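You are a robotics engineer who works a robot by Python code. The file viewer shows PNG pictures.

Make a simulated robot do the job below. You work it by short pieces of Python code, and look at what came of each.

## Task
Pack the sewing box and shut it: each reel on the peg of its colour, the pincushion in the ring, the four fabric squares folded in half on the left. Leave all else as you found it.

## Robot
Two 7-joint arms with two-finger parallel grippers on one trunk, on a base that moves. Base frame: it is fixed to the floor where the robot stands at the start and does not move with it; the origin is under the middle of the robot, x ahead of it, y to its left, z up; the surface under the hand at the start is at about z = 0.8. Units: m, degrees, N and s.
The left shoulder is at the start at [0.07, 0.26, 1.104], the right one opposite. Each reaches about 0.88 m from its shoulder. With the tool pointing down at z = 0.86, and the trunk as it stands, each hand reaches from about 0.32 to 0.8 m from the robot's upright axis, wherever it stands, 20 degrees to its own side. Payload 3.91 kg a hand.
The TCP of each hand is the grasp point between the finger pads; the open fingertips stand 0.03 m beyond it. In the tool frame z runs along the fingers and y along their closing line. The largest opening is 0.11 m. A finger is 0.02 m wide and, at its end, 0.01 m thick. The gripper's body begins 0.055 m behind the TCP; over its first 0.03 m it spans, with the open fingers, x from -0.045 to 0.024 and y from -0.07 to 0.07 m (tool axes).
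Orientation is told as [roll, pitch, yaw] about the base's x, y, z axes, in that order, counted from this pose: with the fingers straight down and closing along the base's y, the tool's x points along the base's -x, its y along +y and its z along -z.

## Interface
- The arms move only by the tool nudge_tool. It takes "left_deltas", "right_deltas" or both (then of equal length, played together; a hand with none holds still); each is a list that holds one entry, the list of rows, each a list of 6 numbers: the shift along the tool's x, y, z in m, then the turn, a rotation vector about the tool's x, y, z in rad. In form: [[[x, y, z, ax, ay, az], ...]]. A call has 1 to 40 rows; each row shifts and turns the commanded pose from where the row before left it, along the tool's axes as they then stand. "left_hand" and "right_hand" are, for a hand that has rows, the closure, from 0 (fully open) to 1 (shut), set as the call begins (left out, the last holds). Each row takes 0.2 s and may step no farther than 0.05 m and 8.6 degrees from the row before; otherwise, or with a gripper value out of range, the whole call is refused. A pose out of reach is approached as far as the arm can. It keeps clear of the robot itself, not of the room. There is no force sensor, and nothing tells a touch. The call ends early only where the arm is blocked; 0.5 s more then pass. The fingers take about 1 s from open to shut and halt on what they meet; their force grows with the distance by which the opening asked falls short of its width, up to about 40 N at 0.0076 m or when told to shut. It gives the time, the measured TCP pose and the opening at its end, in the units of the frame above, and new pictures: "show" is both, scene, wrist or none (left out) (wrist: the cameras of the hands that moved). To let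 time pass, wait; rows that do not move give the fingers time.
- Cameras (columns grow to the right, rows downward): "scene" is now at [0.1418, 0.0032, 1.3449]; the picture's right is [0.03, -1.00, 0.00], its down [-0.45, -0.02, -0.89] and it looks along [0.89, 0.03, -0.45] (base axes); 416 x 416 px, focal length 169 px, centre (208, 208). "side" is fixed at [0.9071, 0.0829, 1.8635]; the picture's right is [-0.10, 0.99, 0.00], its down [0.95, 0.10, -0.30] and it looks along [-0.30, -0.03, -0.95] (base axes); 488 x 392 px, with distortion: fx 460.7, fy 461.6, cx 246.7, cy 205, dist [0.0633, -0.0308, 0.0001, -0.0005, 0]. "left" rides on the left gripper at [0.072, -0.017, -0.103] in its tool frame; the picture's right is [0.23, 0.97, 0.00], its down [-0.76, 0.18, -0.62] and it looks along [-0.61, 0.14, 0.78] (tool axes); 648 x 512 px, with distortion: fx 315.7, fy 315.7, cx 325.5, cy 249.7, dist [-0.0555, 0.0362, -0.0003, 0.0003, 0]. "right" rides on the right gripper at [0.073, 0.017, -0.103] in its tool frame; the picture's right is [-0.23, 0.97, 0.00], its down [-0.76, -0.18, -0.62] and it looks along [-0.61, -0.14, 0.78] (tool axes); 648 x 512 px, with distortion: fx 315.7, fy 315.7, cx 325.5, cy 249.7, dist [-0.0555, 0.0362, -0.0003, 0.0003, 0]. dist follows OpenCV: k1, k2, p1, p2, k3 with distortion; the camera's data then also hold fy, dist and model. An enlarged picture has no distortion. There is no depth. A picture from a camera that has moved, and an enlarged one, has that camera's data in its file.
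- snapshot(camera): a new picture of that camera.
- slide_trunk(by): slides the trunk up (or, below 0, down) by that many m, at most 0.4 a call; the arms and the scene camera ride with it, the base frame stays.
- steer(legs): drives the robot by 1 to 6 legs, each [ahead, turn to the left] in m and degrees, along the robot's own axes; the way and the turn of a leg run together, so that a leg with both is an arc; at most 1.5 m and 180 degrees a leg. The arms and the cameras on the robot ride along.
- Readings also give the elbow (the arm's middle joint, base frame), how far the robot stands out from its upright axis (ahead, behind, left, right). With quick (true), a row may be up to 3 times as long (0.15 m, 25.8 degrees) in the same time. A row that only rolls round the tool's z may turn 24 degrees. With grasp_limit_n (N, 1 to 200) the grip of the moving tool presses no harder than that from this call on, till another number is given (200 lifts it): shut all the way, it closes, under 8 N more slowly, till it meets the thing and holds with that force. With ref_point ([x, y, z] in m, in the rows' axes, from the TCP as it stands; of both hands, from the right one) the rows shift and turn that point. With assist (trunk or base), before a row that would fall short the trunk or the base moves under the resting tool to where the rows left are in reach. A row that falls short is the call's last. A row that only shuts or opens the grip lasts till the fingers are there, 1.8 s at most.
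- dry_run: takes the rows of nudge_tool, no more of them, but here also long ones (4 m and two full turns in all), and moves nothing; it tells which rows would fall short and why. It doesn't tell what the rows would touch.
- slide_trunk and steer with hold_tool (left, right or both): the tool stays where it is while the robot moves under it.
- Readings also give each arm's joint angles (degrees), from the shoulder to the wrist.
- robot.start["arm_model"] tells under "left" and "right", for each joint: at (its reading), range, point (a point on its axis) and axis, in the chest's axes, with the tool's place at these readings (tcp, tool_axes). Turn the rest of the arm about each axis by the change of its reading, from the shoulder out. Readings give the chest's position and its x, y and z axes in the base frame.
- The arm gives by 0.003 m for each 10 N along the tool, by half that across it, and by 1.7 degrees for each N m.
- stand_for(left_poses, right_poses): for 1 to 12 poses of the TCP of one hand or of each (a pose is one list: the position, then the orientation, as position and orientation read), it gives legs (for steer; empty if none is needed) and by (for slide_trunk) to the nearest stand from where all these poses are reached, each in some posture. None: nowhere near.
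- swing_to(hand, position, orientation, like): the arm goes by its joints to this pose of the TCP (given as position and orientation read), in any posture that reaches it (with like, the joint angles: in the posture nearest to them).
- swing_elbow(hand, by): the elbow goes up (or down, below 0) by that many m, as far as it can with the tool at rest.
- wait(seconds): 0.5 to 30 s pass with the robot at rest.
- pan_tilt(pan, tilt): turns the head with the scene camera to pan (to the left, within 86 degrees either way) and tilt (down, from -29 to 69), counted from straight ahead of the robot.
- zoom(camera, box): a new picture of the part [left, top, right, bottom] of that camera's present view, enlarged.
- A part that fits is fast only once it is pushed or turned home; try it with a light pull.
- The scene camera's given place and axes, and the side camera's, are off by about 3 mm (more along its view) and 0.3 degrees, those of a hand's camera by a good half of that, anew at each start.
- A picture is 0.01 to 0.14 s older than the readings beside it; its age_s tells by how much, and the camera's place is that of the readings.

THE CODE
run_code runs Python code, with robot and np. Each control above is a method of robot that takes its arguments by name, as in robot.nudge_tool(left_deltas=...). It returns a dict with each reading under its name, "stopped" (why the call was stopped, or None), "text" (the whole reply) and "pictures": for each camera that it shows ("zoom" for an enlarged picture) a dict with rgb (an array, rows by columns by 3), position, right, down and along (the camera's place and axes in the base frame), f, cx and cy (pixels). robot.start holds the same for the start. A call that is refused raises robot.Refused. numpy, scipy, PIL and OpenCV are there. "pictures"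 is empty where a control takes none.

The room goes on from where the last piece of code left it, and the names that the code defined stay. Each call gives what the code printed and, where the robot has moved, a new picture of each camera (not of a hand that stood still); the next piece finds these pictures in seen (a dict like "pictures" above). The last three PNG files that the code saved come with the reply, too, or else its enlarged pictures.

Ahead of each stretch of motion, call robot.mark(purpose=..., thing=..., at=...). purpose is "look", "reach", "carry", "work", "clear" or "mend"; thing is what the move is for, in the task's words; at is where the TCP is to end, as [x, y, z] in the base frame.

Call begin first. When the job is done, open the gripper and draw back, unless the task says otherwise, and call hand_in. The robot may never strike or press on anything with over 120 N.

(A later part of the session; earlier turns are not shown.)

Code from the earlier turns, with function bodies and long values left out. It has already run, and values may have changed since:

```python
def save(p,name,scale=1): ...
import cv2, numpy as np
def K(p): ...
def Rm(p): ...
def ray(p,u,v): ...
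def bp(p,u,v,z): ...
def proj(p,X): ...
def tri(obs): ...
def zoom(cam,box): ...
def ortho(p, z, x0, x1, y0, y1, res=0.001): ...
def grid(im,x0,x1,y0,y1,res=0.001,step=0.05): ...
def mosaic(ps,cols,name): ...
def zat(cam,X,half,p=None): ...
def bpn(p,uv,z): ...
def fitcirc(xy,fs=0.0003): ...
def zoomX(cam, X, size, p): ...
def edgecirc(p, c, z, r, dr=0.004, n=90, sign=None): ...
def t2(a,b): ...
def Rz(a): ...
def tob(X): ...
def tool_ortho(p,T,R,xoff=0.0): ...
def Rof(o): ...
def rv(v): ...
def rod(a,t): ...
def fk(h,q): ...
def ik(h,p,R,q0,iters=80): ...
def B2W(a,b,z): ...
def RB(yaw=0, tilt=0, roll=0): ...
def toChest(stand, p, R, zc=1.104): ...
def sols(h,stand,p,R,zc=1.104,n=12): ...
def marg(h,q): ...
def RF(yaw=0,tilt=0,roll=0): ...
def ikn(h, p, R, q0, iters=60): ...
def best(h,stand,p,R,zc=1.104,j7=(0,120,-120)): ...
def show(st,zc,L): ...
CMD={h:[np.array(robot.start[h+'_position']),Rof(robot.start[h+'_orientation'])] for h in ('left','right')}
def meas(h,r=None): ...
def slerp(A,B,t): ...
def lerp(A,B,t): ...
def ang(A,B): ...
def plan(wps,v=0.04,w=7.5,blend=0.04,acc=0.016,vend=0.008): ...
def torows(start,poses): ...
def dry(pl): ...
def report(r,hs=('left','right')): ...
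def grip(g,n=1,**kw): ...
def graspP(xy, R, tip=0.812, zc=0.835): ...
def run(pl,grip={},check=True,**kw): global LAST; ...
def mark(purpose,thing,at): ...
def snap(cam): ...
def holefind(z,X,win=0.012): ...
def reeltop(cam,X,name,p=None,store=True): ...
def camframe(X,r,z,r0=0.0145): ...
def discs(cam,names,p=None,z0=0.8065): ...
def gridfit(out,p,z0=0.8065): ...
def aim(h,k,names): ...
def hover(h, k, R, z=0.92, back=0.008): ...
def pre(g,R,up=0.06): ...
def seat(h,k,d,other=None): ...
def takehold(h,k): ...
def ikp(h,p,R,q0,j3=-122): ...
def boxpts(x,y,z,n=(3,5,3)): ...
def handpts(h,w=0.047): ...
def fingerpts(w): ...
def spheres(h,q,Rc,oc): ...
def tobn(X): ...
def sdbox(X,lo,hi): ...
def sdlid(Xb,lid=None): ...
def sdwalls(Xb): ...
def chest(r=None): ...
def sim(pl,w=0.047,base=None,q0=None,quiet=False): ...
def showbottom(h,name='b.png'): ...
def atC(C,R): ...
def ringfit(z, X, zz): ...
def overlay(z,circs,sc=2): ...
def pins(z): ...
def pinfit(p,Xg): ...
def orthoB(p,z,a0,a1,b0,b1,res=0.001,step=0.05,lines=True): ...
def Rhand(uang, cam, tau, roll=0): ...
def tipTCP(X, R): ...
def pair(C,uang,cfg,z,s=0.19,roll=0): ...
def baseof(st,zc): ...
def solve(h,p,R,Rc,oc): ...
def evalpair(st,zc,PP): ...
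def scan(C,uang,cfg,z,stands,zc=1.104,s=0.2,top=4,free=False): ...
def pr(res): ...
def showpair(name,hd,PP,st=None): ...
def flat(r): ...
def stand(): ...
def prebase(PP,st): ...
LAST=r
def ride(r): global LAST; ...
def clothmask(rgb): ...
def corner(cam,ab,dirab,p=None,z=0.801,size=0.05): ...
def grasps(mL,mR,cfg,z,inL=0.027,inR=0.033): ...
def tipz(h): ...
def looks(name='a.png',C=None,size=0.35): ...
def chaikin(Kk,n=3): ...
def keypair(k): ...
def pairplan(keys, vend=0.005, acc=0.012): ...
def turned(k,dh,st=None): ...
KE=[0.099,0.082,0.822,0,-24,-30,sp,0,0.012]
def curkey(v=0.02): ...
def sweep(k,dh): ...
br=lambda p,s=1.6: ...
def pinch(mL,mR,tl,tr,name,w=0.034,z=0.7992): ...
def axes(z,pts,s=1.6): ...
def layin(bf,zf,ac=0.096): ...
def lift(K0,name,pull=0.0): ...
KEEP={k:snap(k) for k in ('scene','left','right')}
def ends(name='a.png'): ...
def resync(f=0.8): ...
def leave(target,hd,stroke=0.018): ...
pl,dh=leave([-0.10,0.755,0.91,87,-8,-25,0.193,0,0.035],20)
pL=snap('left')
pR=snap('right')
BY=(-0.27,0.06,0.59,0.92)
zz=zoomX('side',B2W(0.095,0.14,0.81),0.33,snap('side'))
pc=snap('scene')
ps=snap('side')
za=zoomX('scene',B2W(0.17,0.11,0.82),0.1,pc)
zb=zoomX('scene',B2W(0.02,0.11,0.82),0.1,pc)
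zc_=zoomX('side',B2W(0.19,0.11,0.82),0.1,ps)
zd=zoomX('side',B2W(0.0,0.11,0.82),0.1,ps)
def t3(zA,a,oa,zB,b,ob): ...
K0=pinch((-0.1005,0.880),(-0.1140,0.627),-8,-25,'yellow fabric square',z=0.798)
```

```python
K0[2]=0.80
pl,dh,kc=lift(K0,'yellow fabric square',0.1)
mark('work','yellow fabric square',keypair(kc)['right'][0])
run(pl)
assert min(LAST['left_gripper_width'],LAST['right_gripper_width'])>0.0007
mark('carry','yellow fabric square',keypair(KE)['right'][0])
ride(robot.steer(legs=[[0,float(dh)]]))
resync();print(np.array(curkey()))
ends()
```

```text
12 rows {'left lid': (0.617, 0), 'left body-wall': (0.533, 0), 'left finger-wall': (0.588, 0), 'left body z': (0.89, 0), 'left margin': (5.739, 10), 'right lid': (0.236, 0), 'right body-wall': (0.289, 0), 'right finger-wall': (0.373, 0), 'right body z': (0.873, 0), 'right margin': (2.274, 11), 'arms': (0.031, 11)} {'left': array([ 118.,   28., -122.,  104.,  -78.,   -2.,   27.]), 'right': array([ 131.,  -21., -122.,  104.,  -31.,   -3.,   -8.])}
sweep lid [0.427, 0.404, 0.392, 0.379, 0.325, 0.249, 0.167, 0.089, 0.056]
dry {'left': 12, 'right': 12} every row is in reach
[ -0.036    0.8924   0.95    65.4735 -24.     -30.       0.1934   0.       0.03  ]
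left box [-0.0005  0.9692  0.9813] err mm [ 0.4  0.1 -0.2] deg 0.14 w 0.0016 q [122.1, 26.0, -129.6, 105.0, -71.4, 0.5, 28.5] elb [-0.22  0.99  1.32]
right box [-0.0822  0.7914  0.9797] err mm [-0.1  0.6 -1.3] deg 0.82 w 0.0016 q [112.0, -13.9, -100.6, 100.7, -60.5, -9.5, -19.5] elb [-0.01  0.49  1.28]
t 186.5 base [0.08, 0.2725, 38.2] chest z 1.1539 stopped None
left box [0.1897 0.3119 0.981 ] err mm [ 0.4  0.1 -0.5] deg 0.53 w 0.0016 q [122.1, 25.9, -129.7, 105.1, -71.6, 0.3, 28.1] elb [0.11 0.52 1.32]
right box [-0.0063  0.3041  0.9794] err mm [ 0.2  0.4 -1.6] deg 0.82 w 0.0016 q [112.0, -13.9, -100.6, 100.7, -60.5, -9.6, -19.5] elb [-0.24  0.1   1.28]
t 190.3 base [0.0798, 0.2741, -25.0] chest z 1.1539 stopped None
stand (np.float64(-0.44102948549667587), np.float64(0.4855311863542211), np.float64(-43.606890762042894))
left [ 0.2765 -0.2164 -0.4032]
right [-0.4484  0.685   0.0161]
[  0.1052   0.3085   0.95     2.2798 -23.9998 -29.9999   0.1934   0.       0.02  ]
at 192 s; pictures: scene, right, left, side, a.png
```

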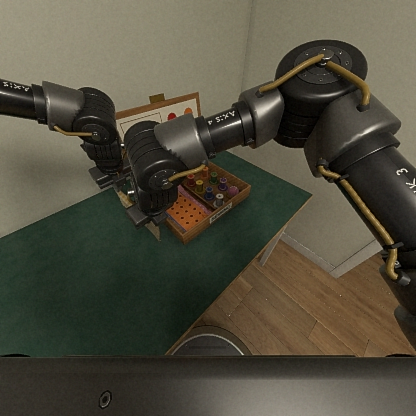

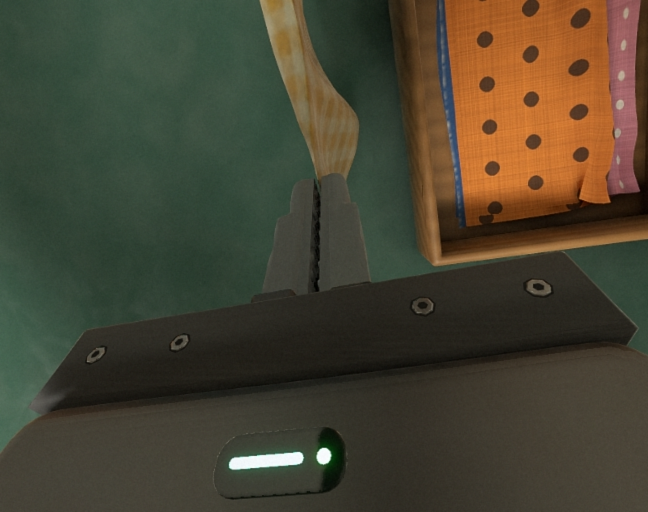

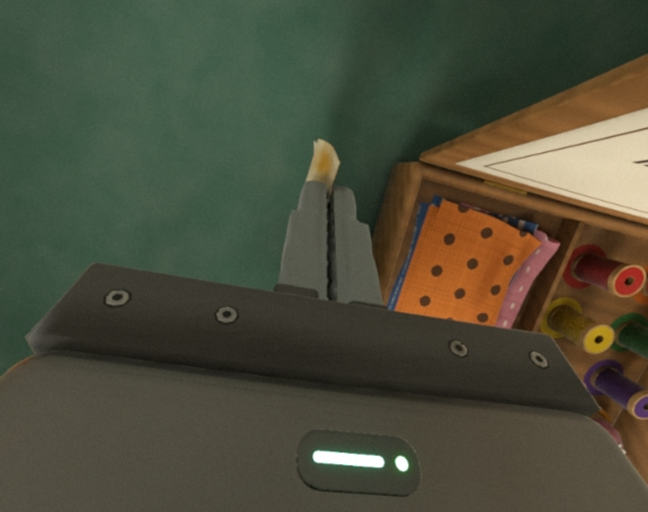

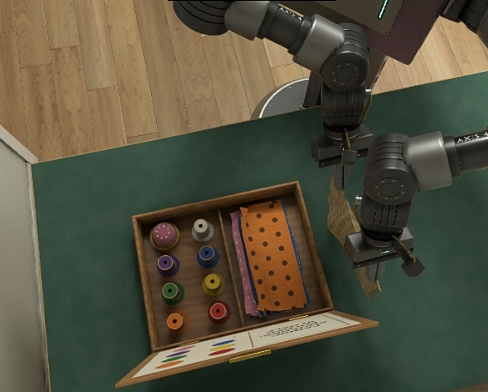

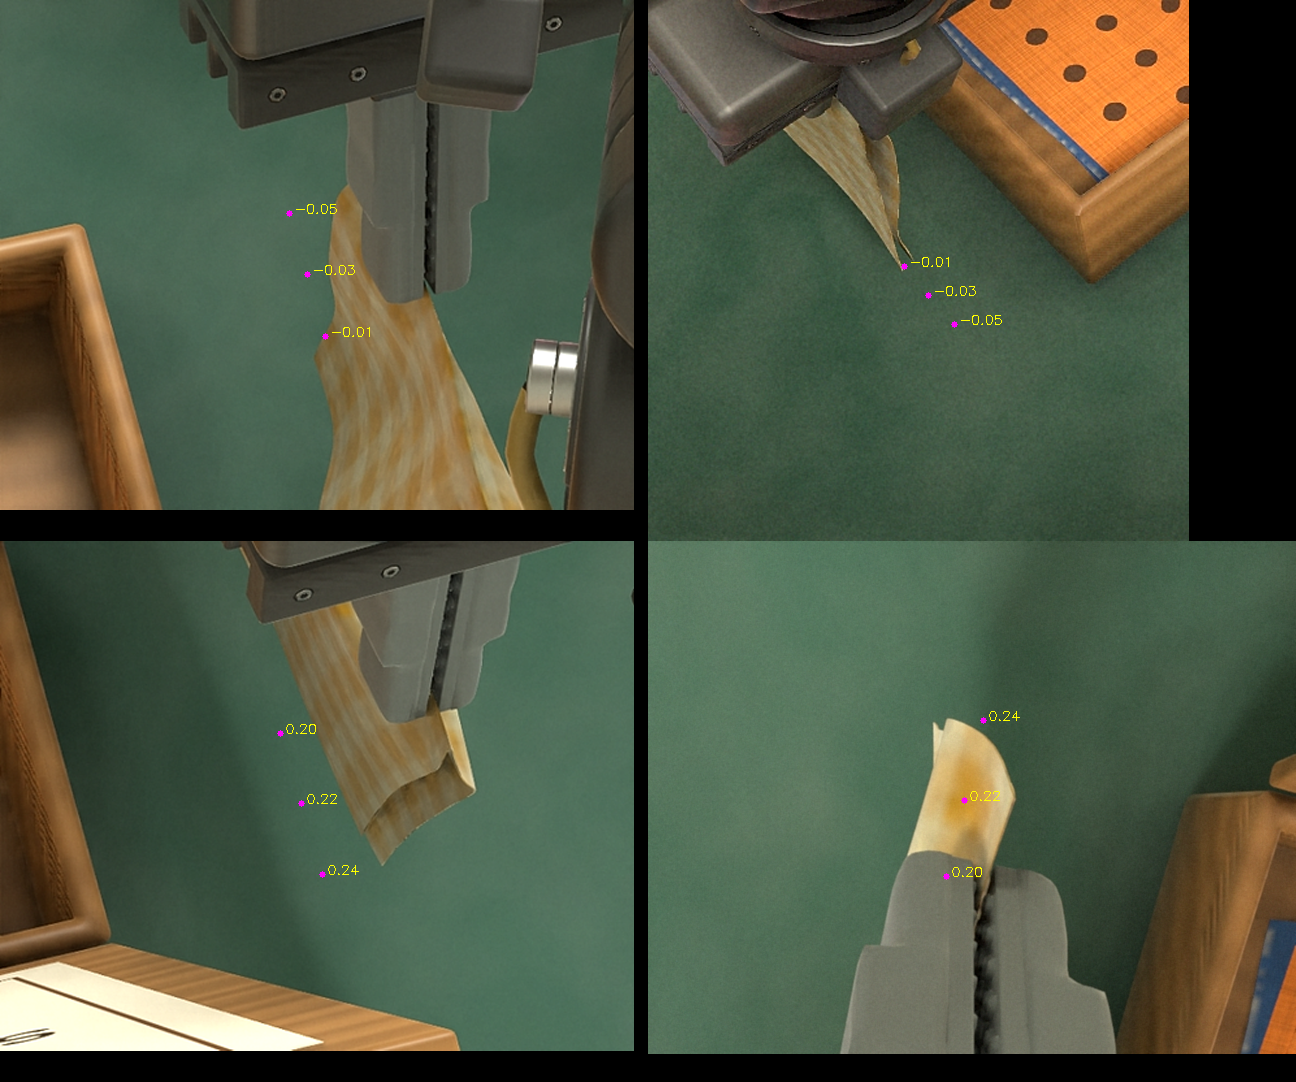

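```python
def layin(bf,zf,ac=0.096):
    k=curkey(0.025);s=k[6]
    keys=[k,[ac,0.24,0.925,0,-24,-30,s,0,0.025],[ac,0.17,0.885,0,-24,-30,s,0,0.02],[ac,0.126,0.852,0,-24,-30,s,0,0.014],[ac,bf+0.018,zf+0.006,0,-24,-30,s,0,0.011],[ac,bf,zf,0,-24,-30,s,0,0.008]]
    pl=pairplan(keys,vend=0.004);s2,q2=sim(pl,w=0.002)
    assert s2['left lid'][0]>0.015 and s2['right finger-wall'][0]>0.005 and s2['right body-wall'][0]>0.012
    return pl
pl=layin(0.086,0.827,0.0925);dry(pl)
run(pl)
looks(C=B2W(0.095,0.14,0.82),size=0.35)
```

```text
16 rows {'left lid': (0.028, 15), 'left body-wall': (0.065, 15), 'left finger-wall': (0.026, 15), 'left body z': (0.89, 15), 'left margin': (6.47, 0), 'right lid': (0.236, 15), 'right body-wall': (0.037, 15), 'right finger-wall': (0.011, 15), 'right body z': (0.883, 15), 'right margin': (5.998, 0), 'arms': (0.02, 15)} {'left': array([  91.,  -10., -122.,   29.,  -72.,    4.,   -3.]), 'right': array([ 101.,    8., -122.,   96.,  -37.,  -13.,  -48.])}
dry {'left': 16, 'right': 16} every row is in reach
left box [0.177  0.0866 0.857 ] err mm [-0.1  0.6 -1.5] deg 0.14 w 0.0016 q [93.0, -10.5, -131.8, 34.3, -67.8, 11.9, 4.4] elb [-0.01  0.31  1.15]
right box [-0.0206  0.0858  0.857 ] err mm [-1.3 -0.7 -1. ] deg 0.63 w 0.0016 q [96.8, 10.2, -114.8, 95.4, -43.6, -14.8, -51.1] elb [-0.32 -0.04  1.19]
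t 195.2 base [0.0798, 0.2741, -25.0] chest z 1.1546 stopped None
at 195 s; pictures: scene, right, left, side, a.png
```

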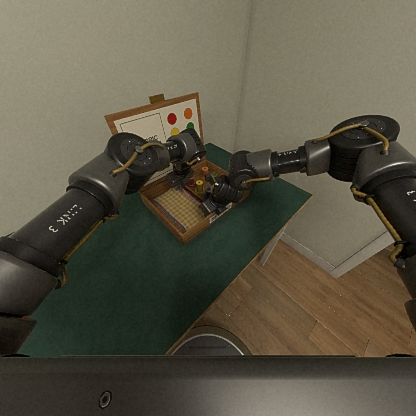

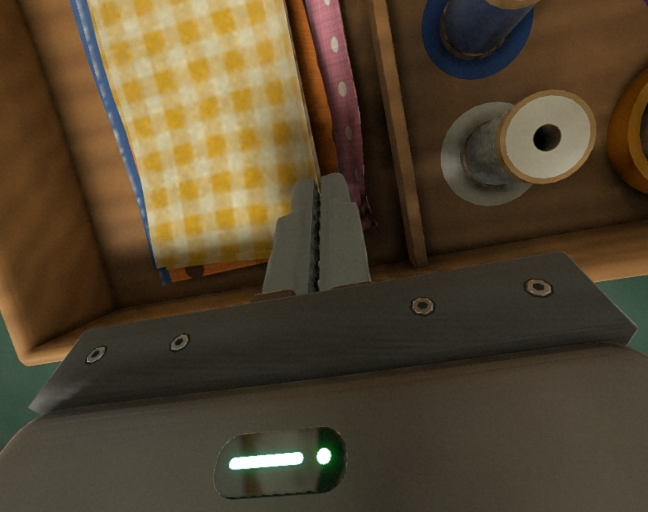

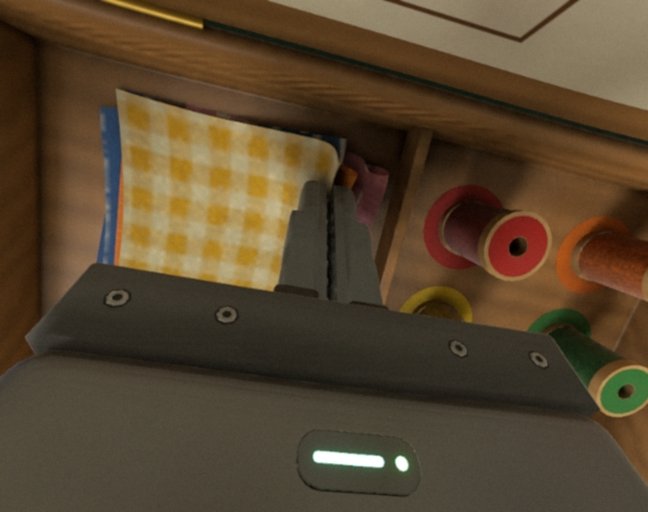

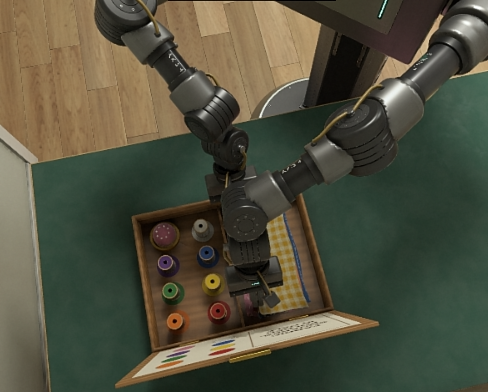

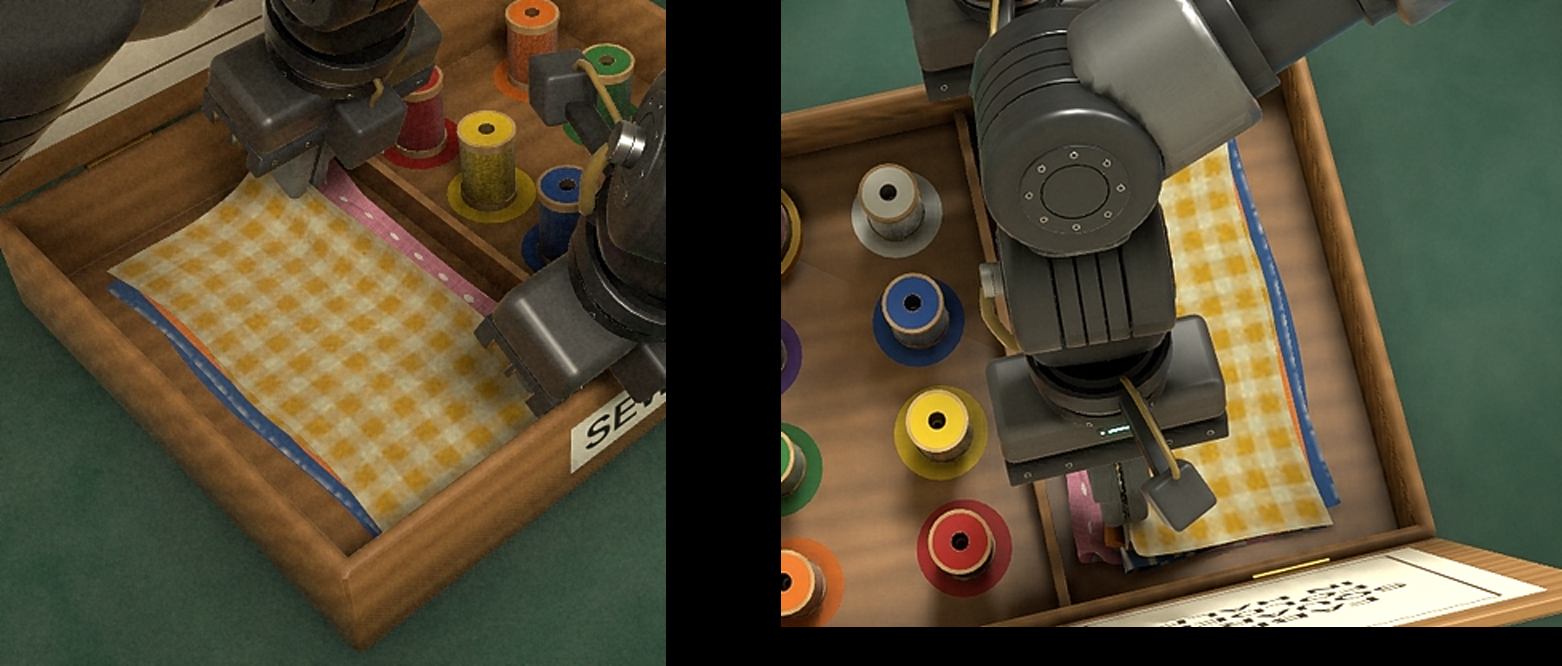

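```python
mark('clear','yellow fabric square',CMD['right'][0]+[0,0,0.1])
grip({'left':0.022,'right':0.022})
mosaic([zoomX('left',CMD['left'][0]-[0,0,0.03],0.12,snap('left')),zoomX('right',CMD['right'][0]-[0,0,0.03],0.12,snap('right'))],2,'a.png')
HINGE=np.array([0.243,0.862]);RT=0.316;NT=0.005;BT=0.047
def tabpose(ang_,tilt,s=0.006,rt=None):
    a=np.radians(ang_);u=np.array([-np.cos(a),np.sin(a)]);n=np.array([np.sin(a),np.cos(a)])
    c=HINGE+u*(rt or RT)+n*NT;R=RF(0,tilt);return (B2W(c[0],BT,c[1])+R[:,2]*(s-0.03),R)
st=stand()
for h,hds in (('right',(-10,-20,-30,-43)),('left',(-43,-55,-65))):
  for hd in hds:
    Rc,oc=baseof((*st[:2],hd),1.153);row=[]
    for an,tl in ((98,(35,50,65)),(70,(35,50)),(35,(35,50)),(0,(25,35,50))):
        for t in tl:
            q,e=solve(h,*tabpose(an,t),Rc,oc);row.append('%d/%d:%s'%(an,t,round(marg(h,q)) if e<1e-3 else '-'))
    print(h,hd,' '.join(row))
```

```text
left box [0.1777 0.087  0.8575] err mm [ 0.4  1.2 -1. ] deg 0.14 w 0.0216 q [93.1, -10.5, -131.8, 34.4, -67.8, 11.9, 4.4] elb [-0.01  0.31  1.15]
right box [-0.0209  0.0856  0.8571] err mm [-1.5 -1.  -0.9] deg 0.63 w 0.0216 q [96.8, 10.3, -114.8, 95.5, -43.6, -14.8, -51.2] elb [-0.32 -0.04  1.19]
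t 196.4 base [0.0798, 0.2741, -25.0] chest z 1.1546 stopped None
right -10 98/35:19 98/50:25 98/65:25 70/35:22 70/50:25 35/35:11 35/50:2 0/25:7 0/35:3 0/50:2
right -20 98/35:- 98/50:25 98/65:25 70/35:25 70/50:25 35/35:20 35/50:11 0/25:15 0/35:11 0/50:8
right -30 98/35:- 98/50:10 98/65:25 70/35:25 70/50:25 35/35:25 35/50:20 0/25:25 0/35:20 0/50:15
right -43 98/35:- 98/50:- 98/65:- 70/35:12 70/50:25 35/35:25 35/50:25 0/25:25 0/35:25 0/50:25
left -43 98/35:- 98/50:- 98/65:- 70/35:- 70/50:- 35/35:- 35/50:- 0/25:- 0/35:- 0/50:-
left -55 98/35:- 98/50:- 98/65:0 70/35:0 70/50:0 35/35:0 35/50:0 0/25:5 0/35:0 0/50:-
left -65 98/35:- 98/50:0 98/65:0 70/35:0 70/50:0 35/35:0 35/50:0 0/25:4 0/35:0 0/50:0
at 196 s; pictures: scene, right, left, side, a.png
```

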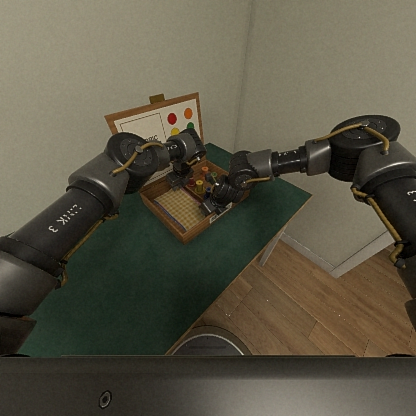

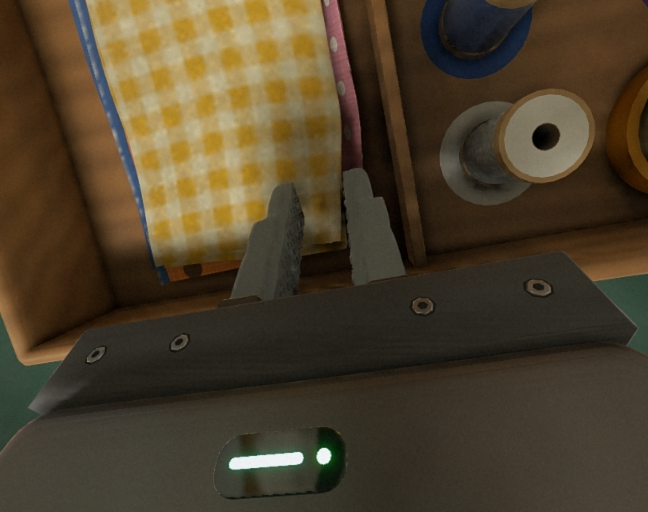

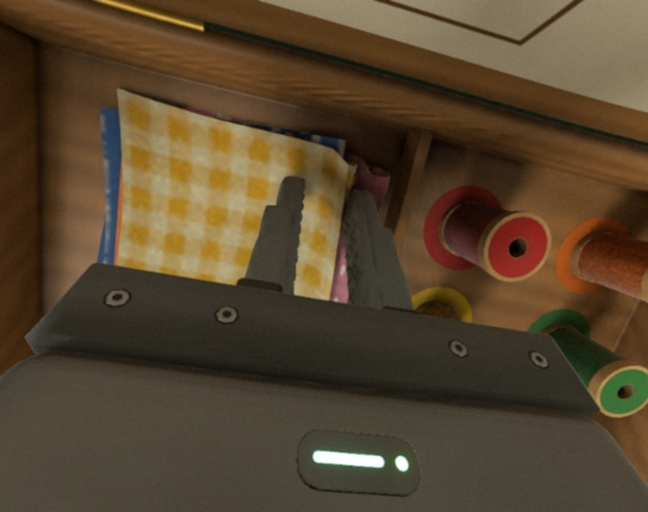

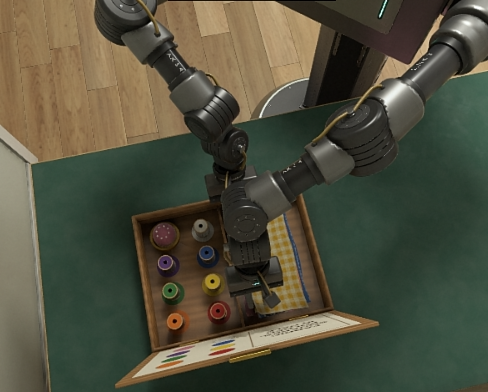

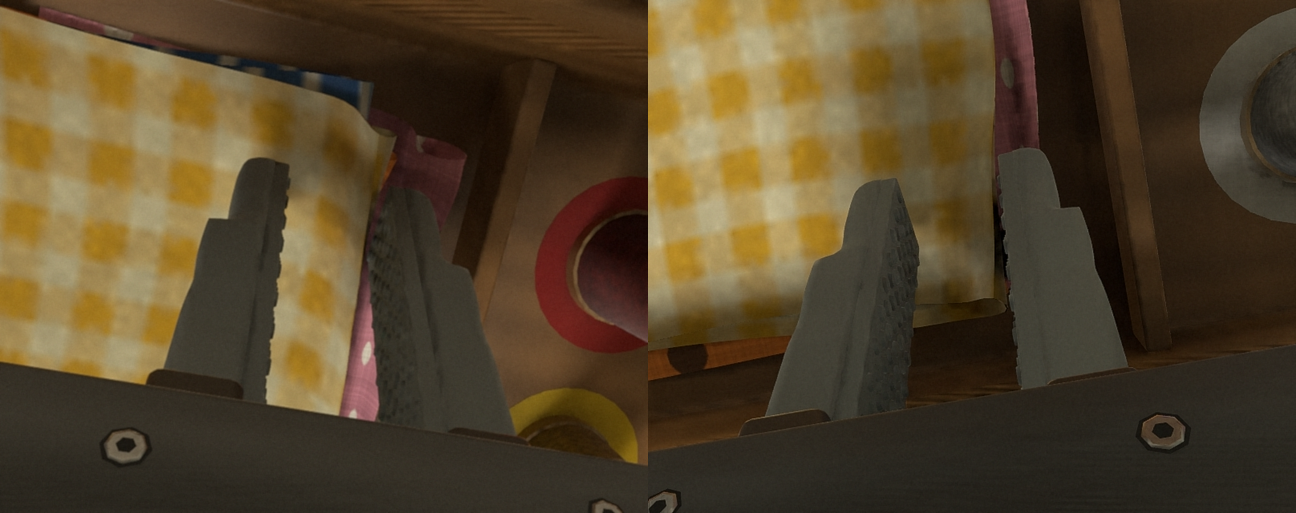

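```python
print(curkey()); print(stand())
for h in CMD: print(h, tob(CMD[h][0]), CMD[h][1].round(3))
```

```text
[np.float64(0.09249999999999999), np.float64(0.086), np.float64(0.827), np.float64(-8.224287963948165e-15), np.float64(-24.000000000000004), np.float64(-29.999999999999996), np.float64(0.19336352857570996), 0, 0.02]
(np.float64(-0.4409977550310354), np.float64(0.4856260187197417), np.float64(-43.5888939364465))
left [0.177  0.086  0.8585] [[ 0.866  0.317  0.386]
 [ 0.29  -0.948  0.129]
 [ 0.407  0.    -0.914]]
right [-0.0192  0.086   0.858 ] [[ 0.821  0.317  0.474]
 [ 0.275 -0.948  0.159]
 [ 0.5    0.    -0.866]]
at 196 s; pictures: none, as the robot has not moved
```

```python
k0=curkey(0.02)
k1=list(k0);k1[2]=0.875;k1[0]-=0.002;k1[8]=0.025
k2=list(k0);k2[2]=0.95;k2[0]-=0.025;k2[8]=0.04
pl=pairplan([k0,k1,k2],vend=0.01,acc=0.014)
o,q=sim(pl,w=0.022)
if min(o['left lid'][0],o['left finger-wall'][0],o['right finger-wall'][0])>0.001:
    mark('clear','yellow fabric square',pl['right'][-1][0])
    r=run(pl,show='both')
    looks('a.png',B2W(0.095,0.05,0.84),0.5)
```

```text
6 rows {'left lid': (0.031, 0), 'left body-wall': (0.078, 0), 'left finger-wall': (0.021, 0), 'left body z': (0.903, 0), 'left margin': (4.396, 5), 'right lid': (0.238, 0), 'right body-wall': (0.048, 0), 'right finger-wall': (0.017, 0), 'right body z': (0.896, 0), 'right margin': (25.0, 1), 'arms': (0.009, 5)} {'left': array([ 106.,   -9., -122.,   43.,  -80.,   12.,    4.]), 'right': array([ 119.,   11., -122.,  106.,  -39.,   -3.,  -38.])}
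left box [0.1514 0.0864 0.9807] err mm [-0.6  0.2 -0.8] deg 0.10 w 0.0216 q [106.8, -8.8, -124.4, 44.4, -78.1, 13.8, 5.4] elb [-0.01  0.32  1.24]
right box [-0.0442  0.0865  0.9807] err mm [-0.2  0.5 -0.3] deg 0.63 w 0.0216 q [110.8, 14.5, -108.7, 104.8, -52.1, -5.7, -42.3] elb [-0.36 -0.04  1.28]
t 198.1 base [0.0798, 0.2741, -25.0] chest z 1.153 stopped None
at 198 s; pictures: scene, right, left, side, a.png
```

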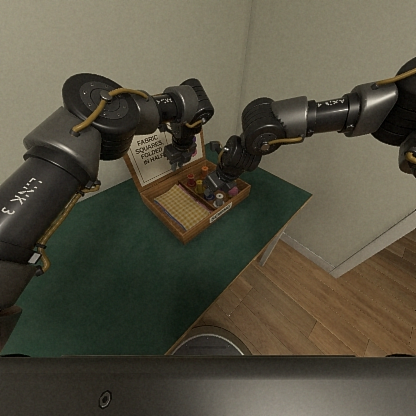

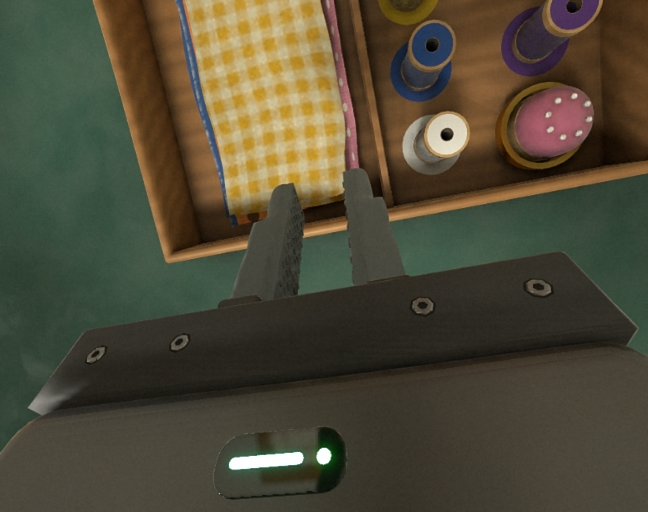

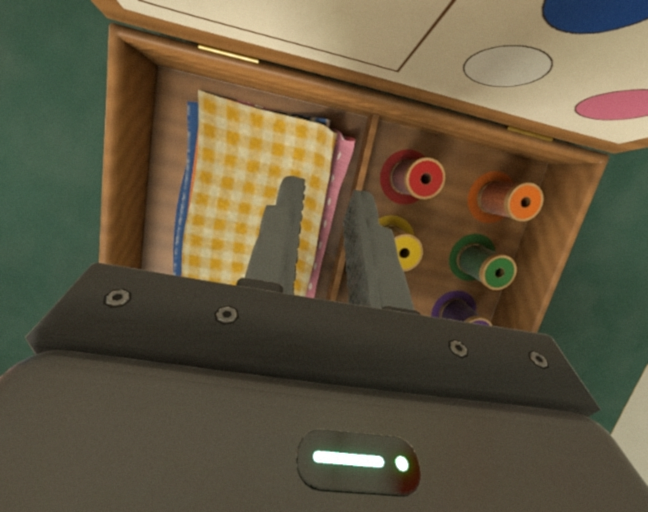

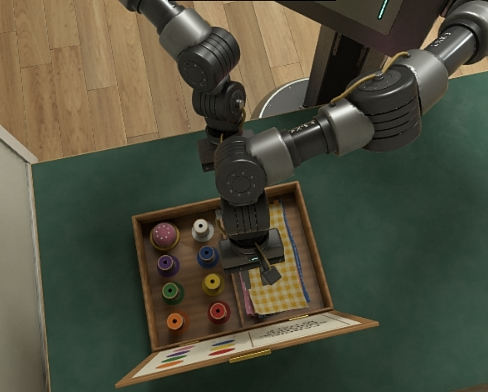

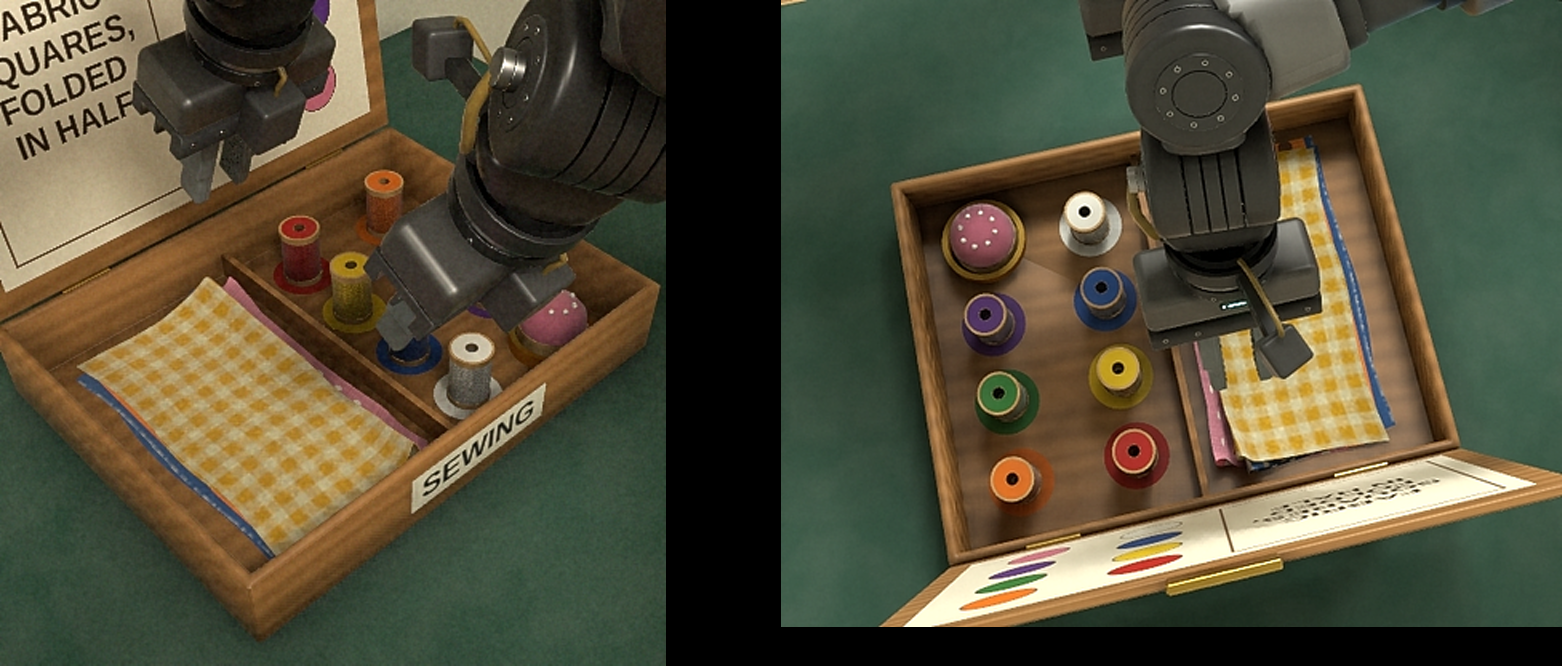

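```python
pl_,pr_,ps_,pc_=snap('left'),snap('right'),snap('side'),snap('scene')
ims=[zoomX('left',B2W(0.2,0.13,0.83),0.2,pl_),zoomX('right',B2W(-0.0,0.13,0.83),0.2,pr_),zoomX('scene',B2W(0.1,0.13,0.83),0.33,pc_)]
ims=[cv2.resize(np.clip(i['rgb']*1.25,0,255).astype(np.uint8),(620,int(620*i['rgb'].shape[0]/i['rgb'].shape[1])),interpolation=cv2.INTER_CUBIC) for i in ims]
mosaic(ims,3,'a.png')
zt=zoomX('side',B2W(0.29,0.047,1.175),0.13,ps_)
save(cv2.resize(zt['rgb'],None,fx=2,fy=2,interpolation=cv2.INTER_CUBIC),'b.png')
print(LAST['text'])
```

```text
time_s: 198.1
left_position: [0.7697, 0.0815, 0.9807]
left_orientation: [0.0, 24.1, -161.5]
left_gripper_width: 0.0216
left_joint angles: [106.8, -8.8, -124.4, 44.4, -78.1, 13.8, 5.4]
left_elbow: [0.545, 0.251, 1.243]
right_position: [0.5841, 0.0195, 0.9807]
right_orientation: [0.2, 29.4, -161.3]
right_gripper_width: 0.0216
right_joint angles: [110.8, 14.5, -108.7, 104.8, -52.1, -5.7, -42.3]
right_elbow: [0.326, -0.202, 1.277]
left joints allow a turn about the tool's z of: [190.0, -170.0]
right joints allow a turn about the tool's z of: [220.0, -140.0]
trunk travel left (down, up): [-0.664, 0.276]
robot x, y, heading: [0.0798, 0.2741, -25.0]
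stands out: [0.74, 0.28, 0.32, 0.39]
chest position: [0.0812, 0.2722, 1.153]
chest axes: [[0.9057, -0.424, -0.0002], [0.424, 0.9057, 0.0], [0.0002, -0.0001, 1.0]]
head pan, tilt: [0.1, 48.0]
at 198 s; pictures: a.png, b.png
```

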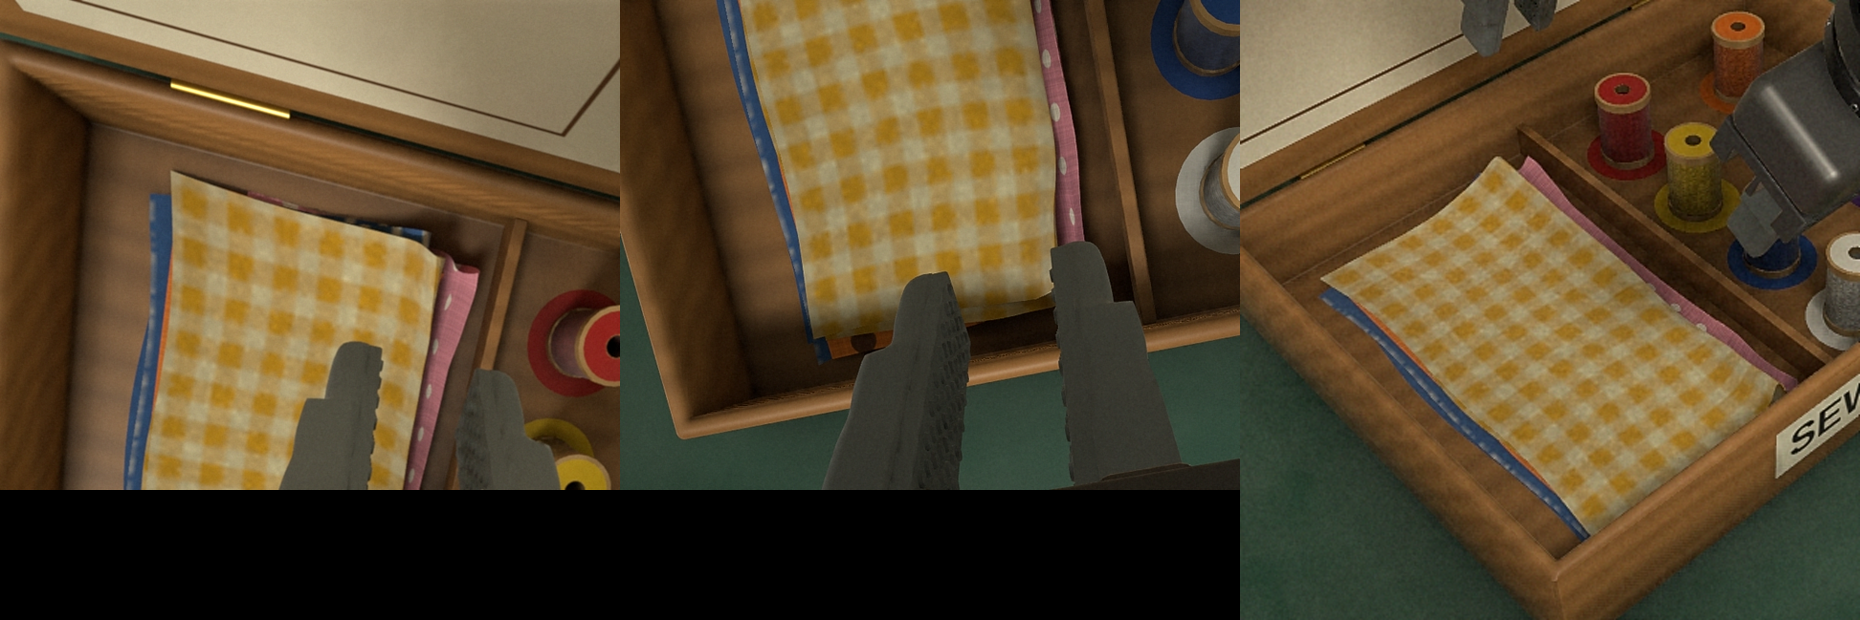

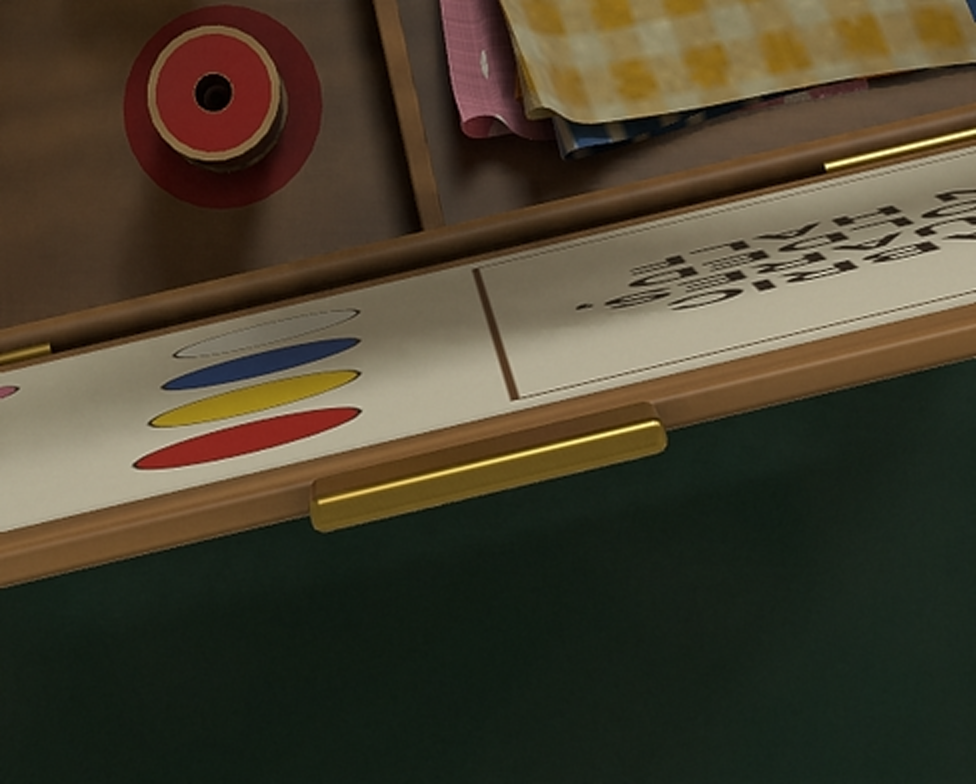

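```python
st0=stand();zc=LAST['chest position'][2]
def lidpath(a0=98.1,a1=0.0,s=0.007,rt=None,tl=((0,28),(35,35),(98.1,50)),n=25):
    A=np.linspace(a0,a1,n);return A,[tabpose(a,np.interp(a,[t[0] for t in tl],[t[1] for t in tl]),s,rt) for a in A]
for hd in(-28,-25,-22,-19):
    st=(st0[0],st0[1],hd);Rc,oc=baseof(st,zc);A,PP=lidpath()
    q,e=solve('right',*PP[0],Rc,oc);ms=[]
    for P in PP:
        q,e=ikp('right',Rc.T@(P[0]-oc),Rc.T@P[1],q);ms.append(round(marg('right',q)) if e<1e-3 else -1)
    print(hd,ms,q.round())
stT=(st0[0],st0[1],-23.0)
g=tabpose(98.1,50,0.007)
ready=(g[0]-g[1][:,2]*0.085,g[1])
park=(B2W(0.07,0.48,1.02),RF(-8,20))
pb=prebase({'left':park,'right':ready},stT)
print({h:tob(pb[h][0]) for h in pb},tob(ready[0]))
mid={'left':lerp(tuple(CMD['left']),pb['left'],0.45),'right':lerp(tuple(CMD['right']),pb['right'],0.35)}
mid['right']=(mid['right'][0]+B2W(-0.03,-0.02,0)-B2W(0,0,0.02),mid['right'][1])
pl=plan({h:[mid[h],pb[h]] for h in pb},v=0.045,blend=0.1,vend=0.012)
o,q=sim(pl,w=0.08)
print(dry(pl))
# the turn
for f in np.linspace(0,1,6):
    st=(st0[0],st0[1],st0[2]+f*(stT[2]+3-st0[2]));Rc,oc=baseof(st,zc);d={}
    for h in q:
        S=spheres(h,q[h],Rc,oc);Xb=tobn(S[:,:3]);d[h]=round(float((sdlid(Xb)-S[:,3]).min()),3)
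    print(round(st[2],1),d)
```

```text
-28 [13, 23, 25, 25, 25, 25, 25, 25, 25, 25, 25, 25, 25, 25, 25, 25, 25, 23, 22, 20, 19, 19, 19, 20, 21] [ 107.   41. -122.  123.  -47.  -22.  -43.]
-25 [25, 25, 25, 25, 25, 25, 25, 25, 25, 25, 25, 25, 25, 25, 25, 25, 23, 21, 19, 17, 16, 16, 16, 17, 18] [ 107.   45. -122.  126.  -49.  -23.  -42.]
-22 [25, 25, 25, 25, 25, 25, 25, 25, 25, 25, 25, 25, 25, 25, 25, 23, 20, 18, 16, 14, 14, 13, 14, 14, 16] [ 107.   50. -122.  128.  -50.  -25.  -41.]
-19 [25, 25, 25, 25, 25, 25, 25, 25, 25, 25, 25, 25, 25, 25, 23, 20, 17, 15, 13, 12, 11, 11, 11, 12, 13] [ 107.   54. -122.  131.  -52.  -26.  -41.]
{'left': array([0.0354, 0.3007, 1.02  ]), 'right': array([ 0.0139, -0.1538,  1.2436])} [0.2097 0.047  1.2436]
10 rows {'left lid': (0.076, 0), 'left body-wall': (0.166, 1), 'left finger-wall': (0.107, 2), 'left body z': (1.016, 0), 'left margin': (6.166, 0), 'right lid': (0.239, 9), 'right body-wall': (0.164, 0), 'right finger-wall': (0.099, 0), 'right body z': (1.014, 0), 'right margin': (24.784, 7), 'arms': (0.011, 0)} {'left': array([ 132.,   21., -122.,  130.,  -64.,    4.,   27.]), 'right': array([ 129.,   16., -122.,   63.,  -41.,   18.,  -50.])}
dry {'left': 10, 'right': 10} every row is in reach
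{'stopped': None, 'text': 'every row is in reach', 'every row is in reach': '', 'pictures': {}}
-43.6 {'left': 0.183, 'right': 0.307}
-38.9 {'left': 0.189, 'right': 0.267}
-34.2 {'left': 0.199, 'right': 0.224}
-29.4 {'left': 0.223, 'right': 0.192}
-24.7 {'left': 0.256, 'right': 0.166}
-20.0 {'left': 0.286, 'right': 0.137}
at 198 s; pictures: scene, side
```

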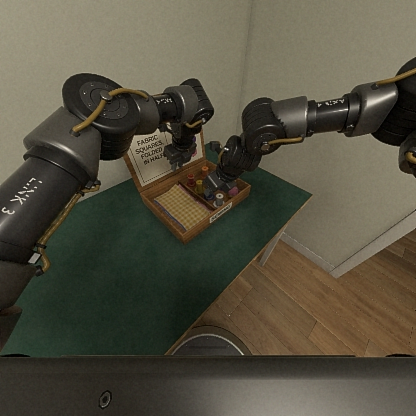

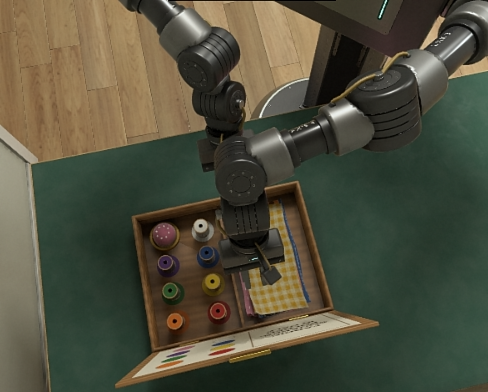

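```python
stT=(st0[0],st0[1],-24.0)
pb=prebase({'left':park,'right':ready},stT)
mid={'left':lerp(tuple(CMD['left']),pb['left'],0.45),'right':lerp(tuple(CMD['right']),pb['right'],0.35)}
mid['right']=(mid['right'][0]+B2W(-0.03,-0.02,0)-B2W(0,0,0.02),mid['right'][1])
pl=plan({h:[mid[h],pb[h]] for h in pb},v=0.045,blend=0.1,vend=0.012)
o,q=sim(pl,w=0.08)
mark('reach','lid of the sewing box',ready[0])
r=run(pl,{'left':0.11,'right':0.088})
ride(robot.steer(legs=[[0,float(stT[2]-stand()[2])]]))
print(tob(CMD['right'][0]),tob(meas('right')[0]))
pR,pS,pC=snap('right'),snap('side'),snap('scene')
```

```text
10 rows {'left lid': (0.076, 0), 'left body-wall': (0.166, 1), 'left finger-wall': (0.106, 2), 'left body z': (1.016, 0), 'left margin': (6.183, 0), 'right lid': (0.229, 9), 'right body-wall': (0.164, 0), 'right finger-wall': (0.099, 0), 'right body z': (1.014, 0), 'right margin': (24.71, 1), 'arms': (0.011, 0)} {'left': array([ 132.,   23., -122.,  131.,  -65.,    3.,   27.]), 'right': array([ 128.,   14., -122.,   61.,  -41.,   19.,  -51.])}
left box [0.0389 0.3099 1.0187] err mm [ 0.1  0.9 -1.3] deg 0.58 w 0.1099 q [128.1, 24.4, -115.8, 131.0, -71.3, 2.6, 27.7] elb [0.09 0.52 1.36]
right box [ 0.0281 -0.1439  1.2438] err mm [2.3 2.7 0.2] deg 0.80 w 0.0881 q [123.2, 14.2, -108.0, 55.9, -52.5, 13.2, -60.9] elb [-0.38 -0.02  1.35]
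t 200.6 base [0.0798, 0.2741, -25.0] chest z 1.1535 stopped None
left box [0.0693 0.4802 1.019 ] err mm [-0.8  0.7 -1. ] deg 0.55 w 0.1099 q [128.1, 24.4, -115.7, 131.1, -71.4, 2.7, 27.9] elb [0.05 0.7  1.36]
right box [0.2124 0.0487 1.243 ] err mm [ 2.   3.2 -0.6] deg 0.72 w 0.0881 q [123.1, 14.2, -108.0, 55.9, -52.4, 13.0, -61.0] elb [-0.22  0.03  1.35]
t 202.8 base [0.0821, 0.2727, -5.7] chest z 1.1535 stopped None
stand (np.float64(-0.4412512397247585), np.float64(0.48518358735777917), np.float64(-24.014478957735463))
[0.2095 0.0463 1.2436] [0.2124 0.0487 1.243 ]
at 203 s; pictures: scene, right, left, side
```

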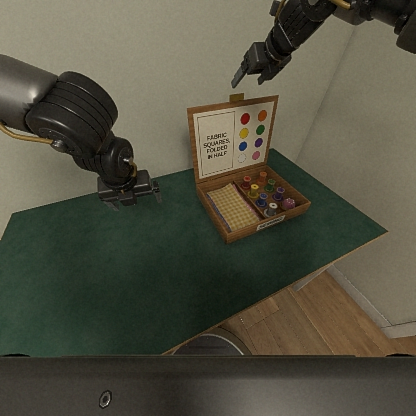

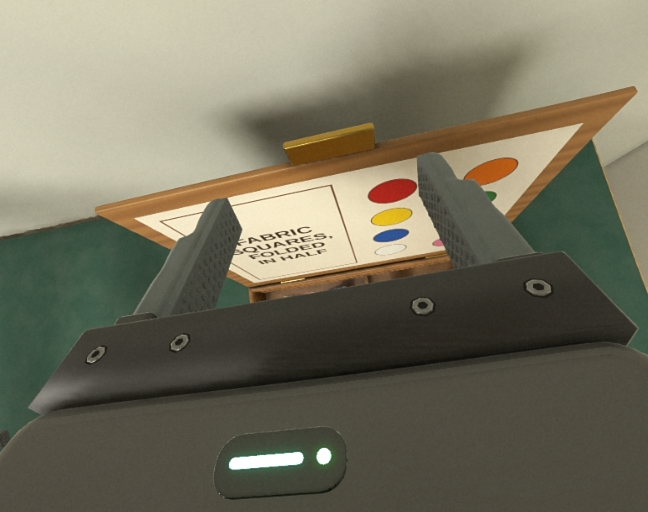

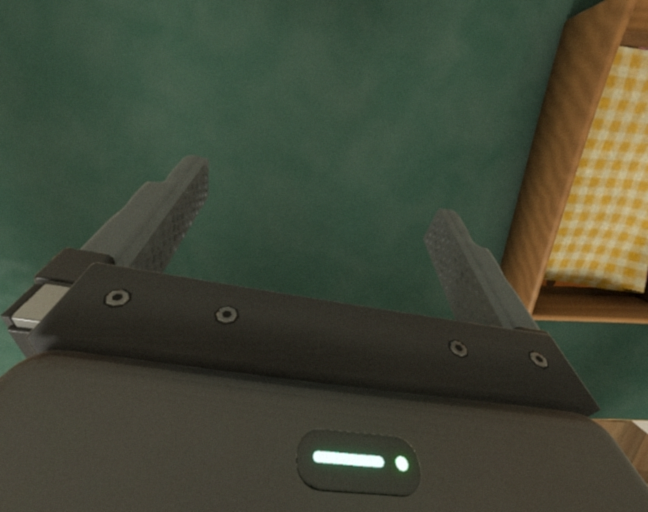

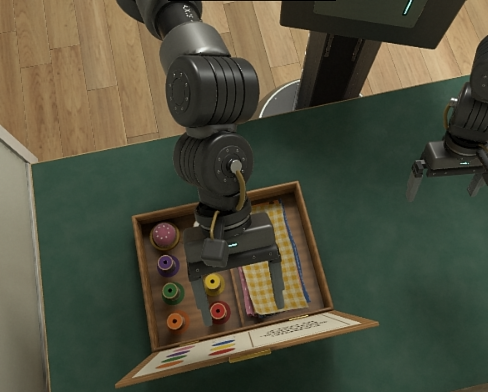

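```python
T0=B2W(0.29,0.047,1.172)
zR=zoomX('right',T0,0.1,pR);zS=zoomX('side',T0,0.11,pS);zC=zoomX('scene',T0,0.16,pC)
def up(z,f): return cv2.resize(np.clip(z['rgb']*1.3,0,255).astype(np.uint8),None,fx=f,fy=f,interpolation=cv2.INTER_CUBIC)
def draw(z,f):
    im=up(z,f).copy();a=np.radians(98.1);u=np.array([-np.cos(a),np.sin(a)]);n=np.array([np.sin(a),np.cos(a)])
    for r_ in(0.30,0.324):
        for b in(0.017,0.077):
            for nn,col in((0.001,(255,0,0)),(0.009,(0,255,255))):
                c=HINGE+u*r_+n*nn;uv=np.array(proj(z,B2W(c[0],b,c[1]))).ravel()[:2]
                cv2.circle(im,(int((uv[0]+0.5)*f),int((uv[1]+0.5)*f)),3,col,-1)
    return im
print([z['rgb'].shape for z in(zR,zS,zC)])
save(draw(zR,2),'a.png');save(draw(zS,2),'b.png');save(draw(zC,2),'c.png')
```

```text
[(513, 648, 3), (392, 488, 3), (416, 416, 3)]
at 203 s; pictures: a.png, b.png, c.png
```

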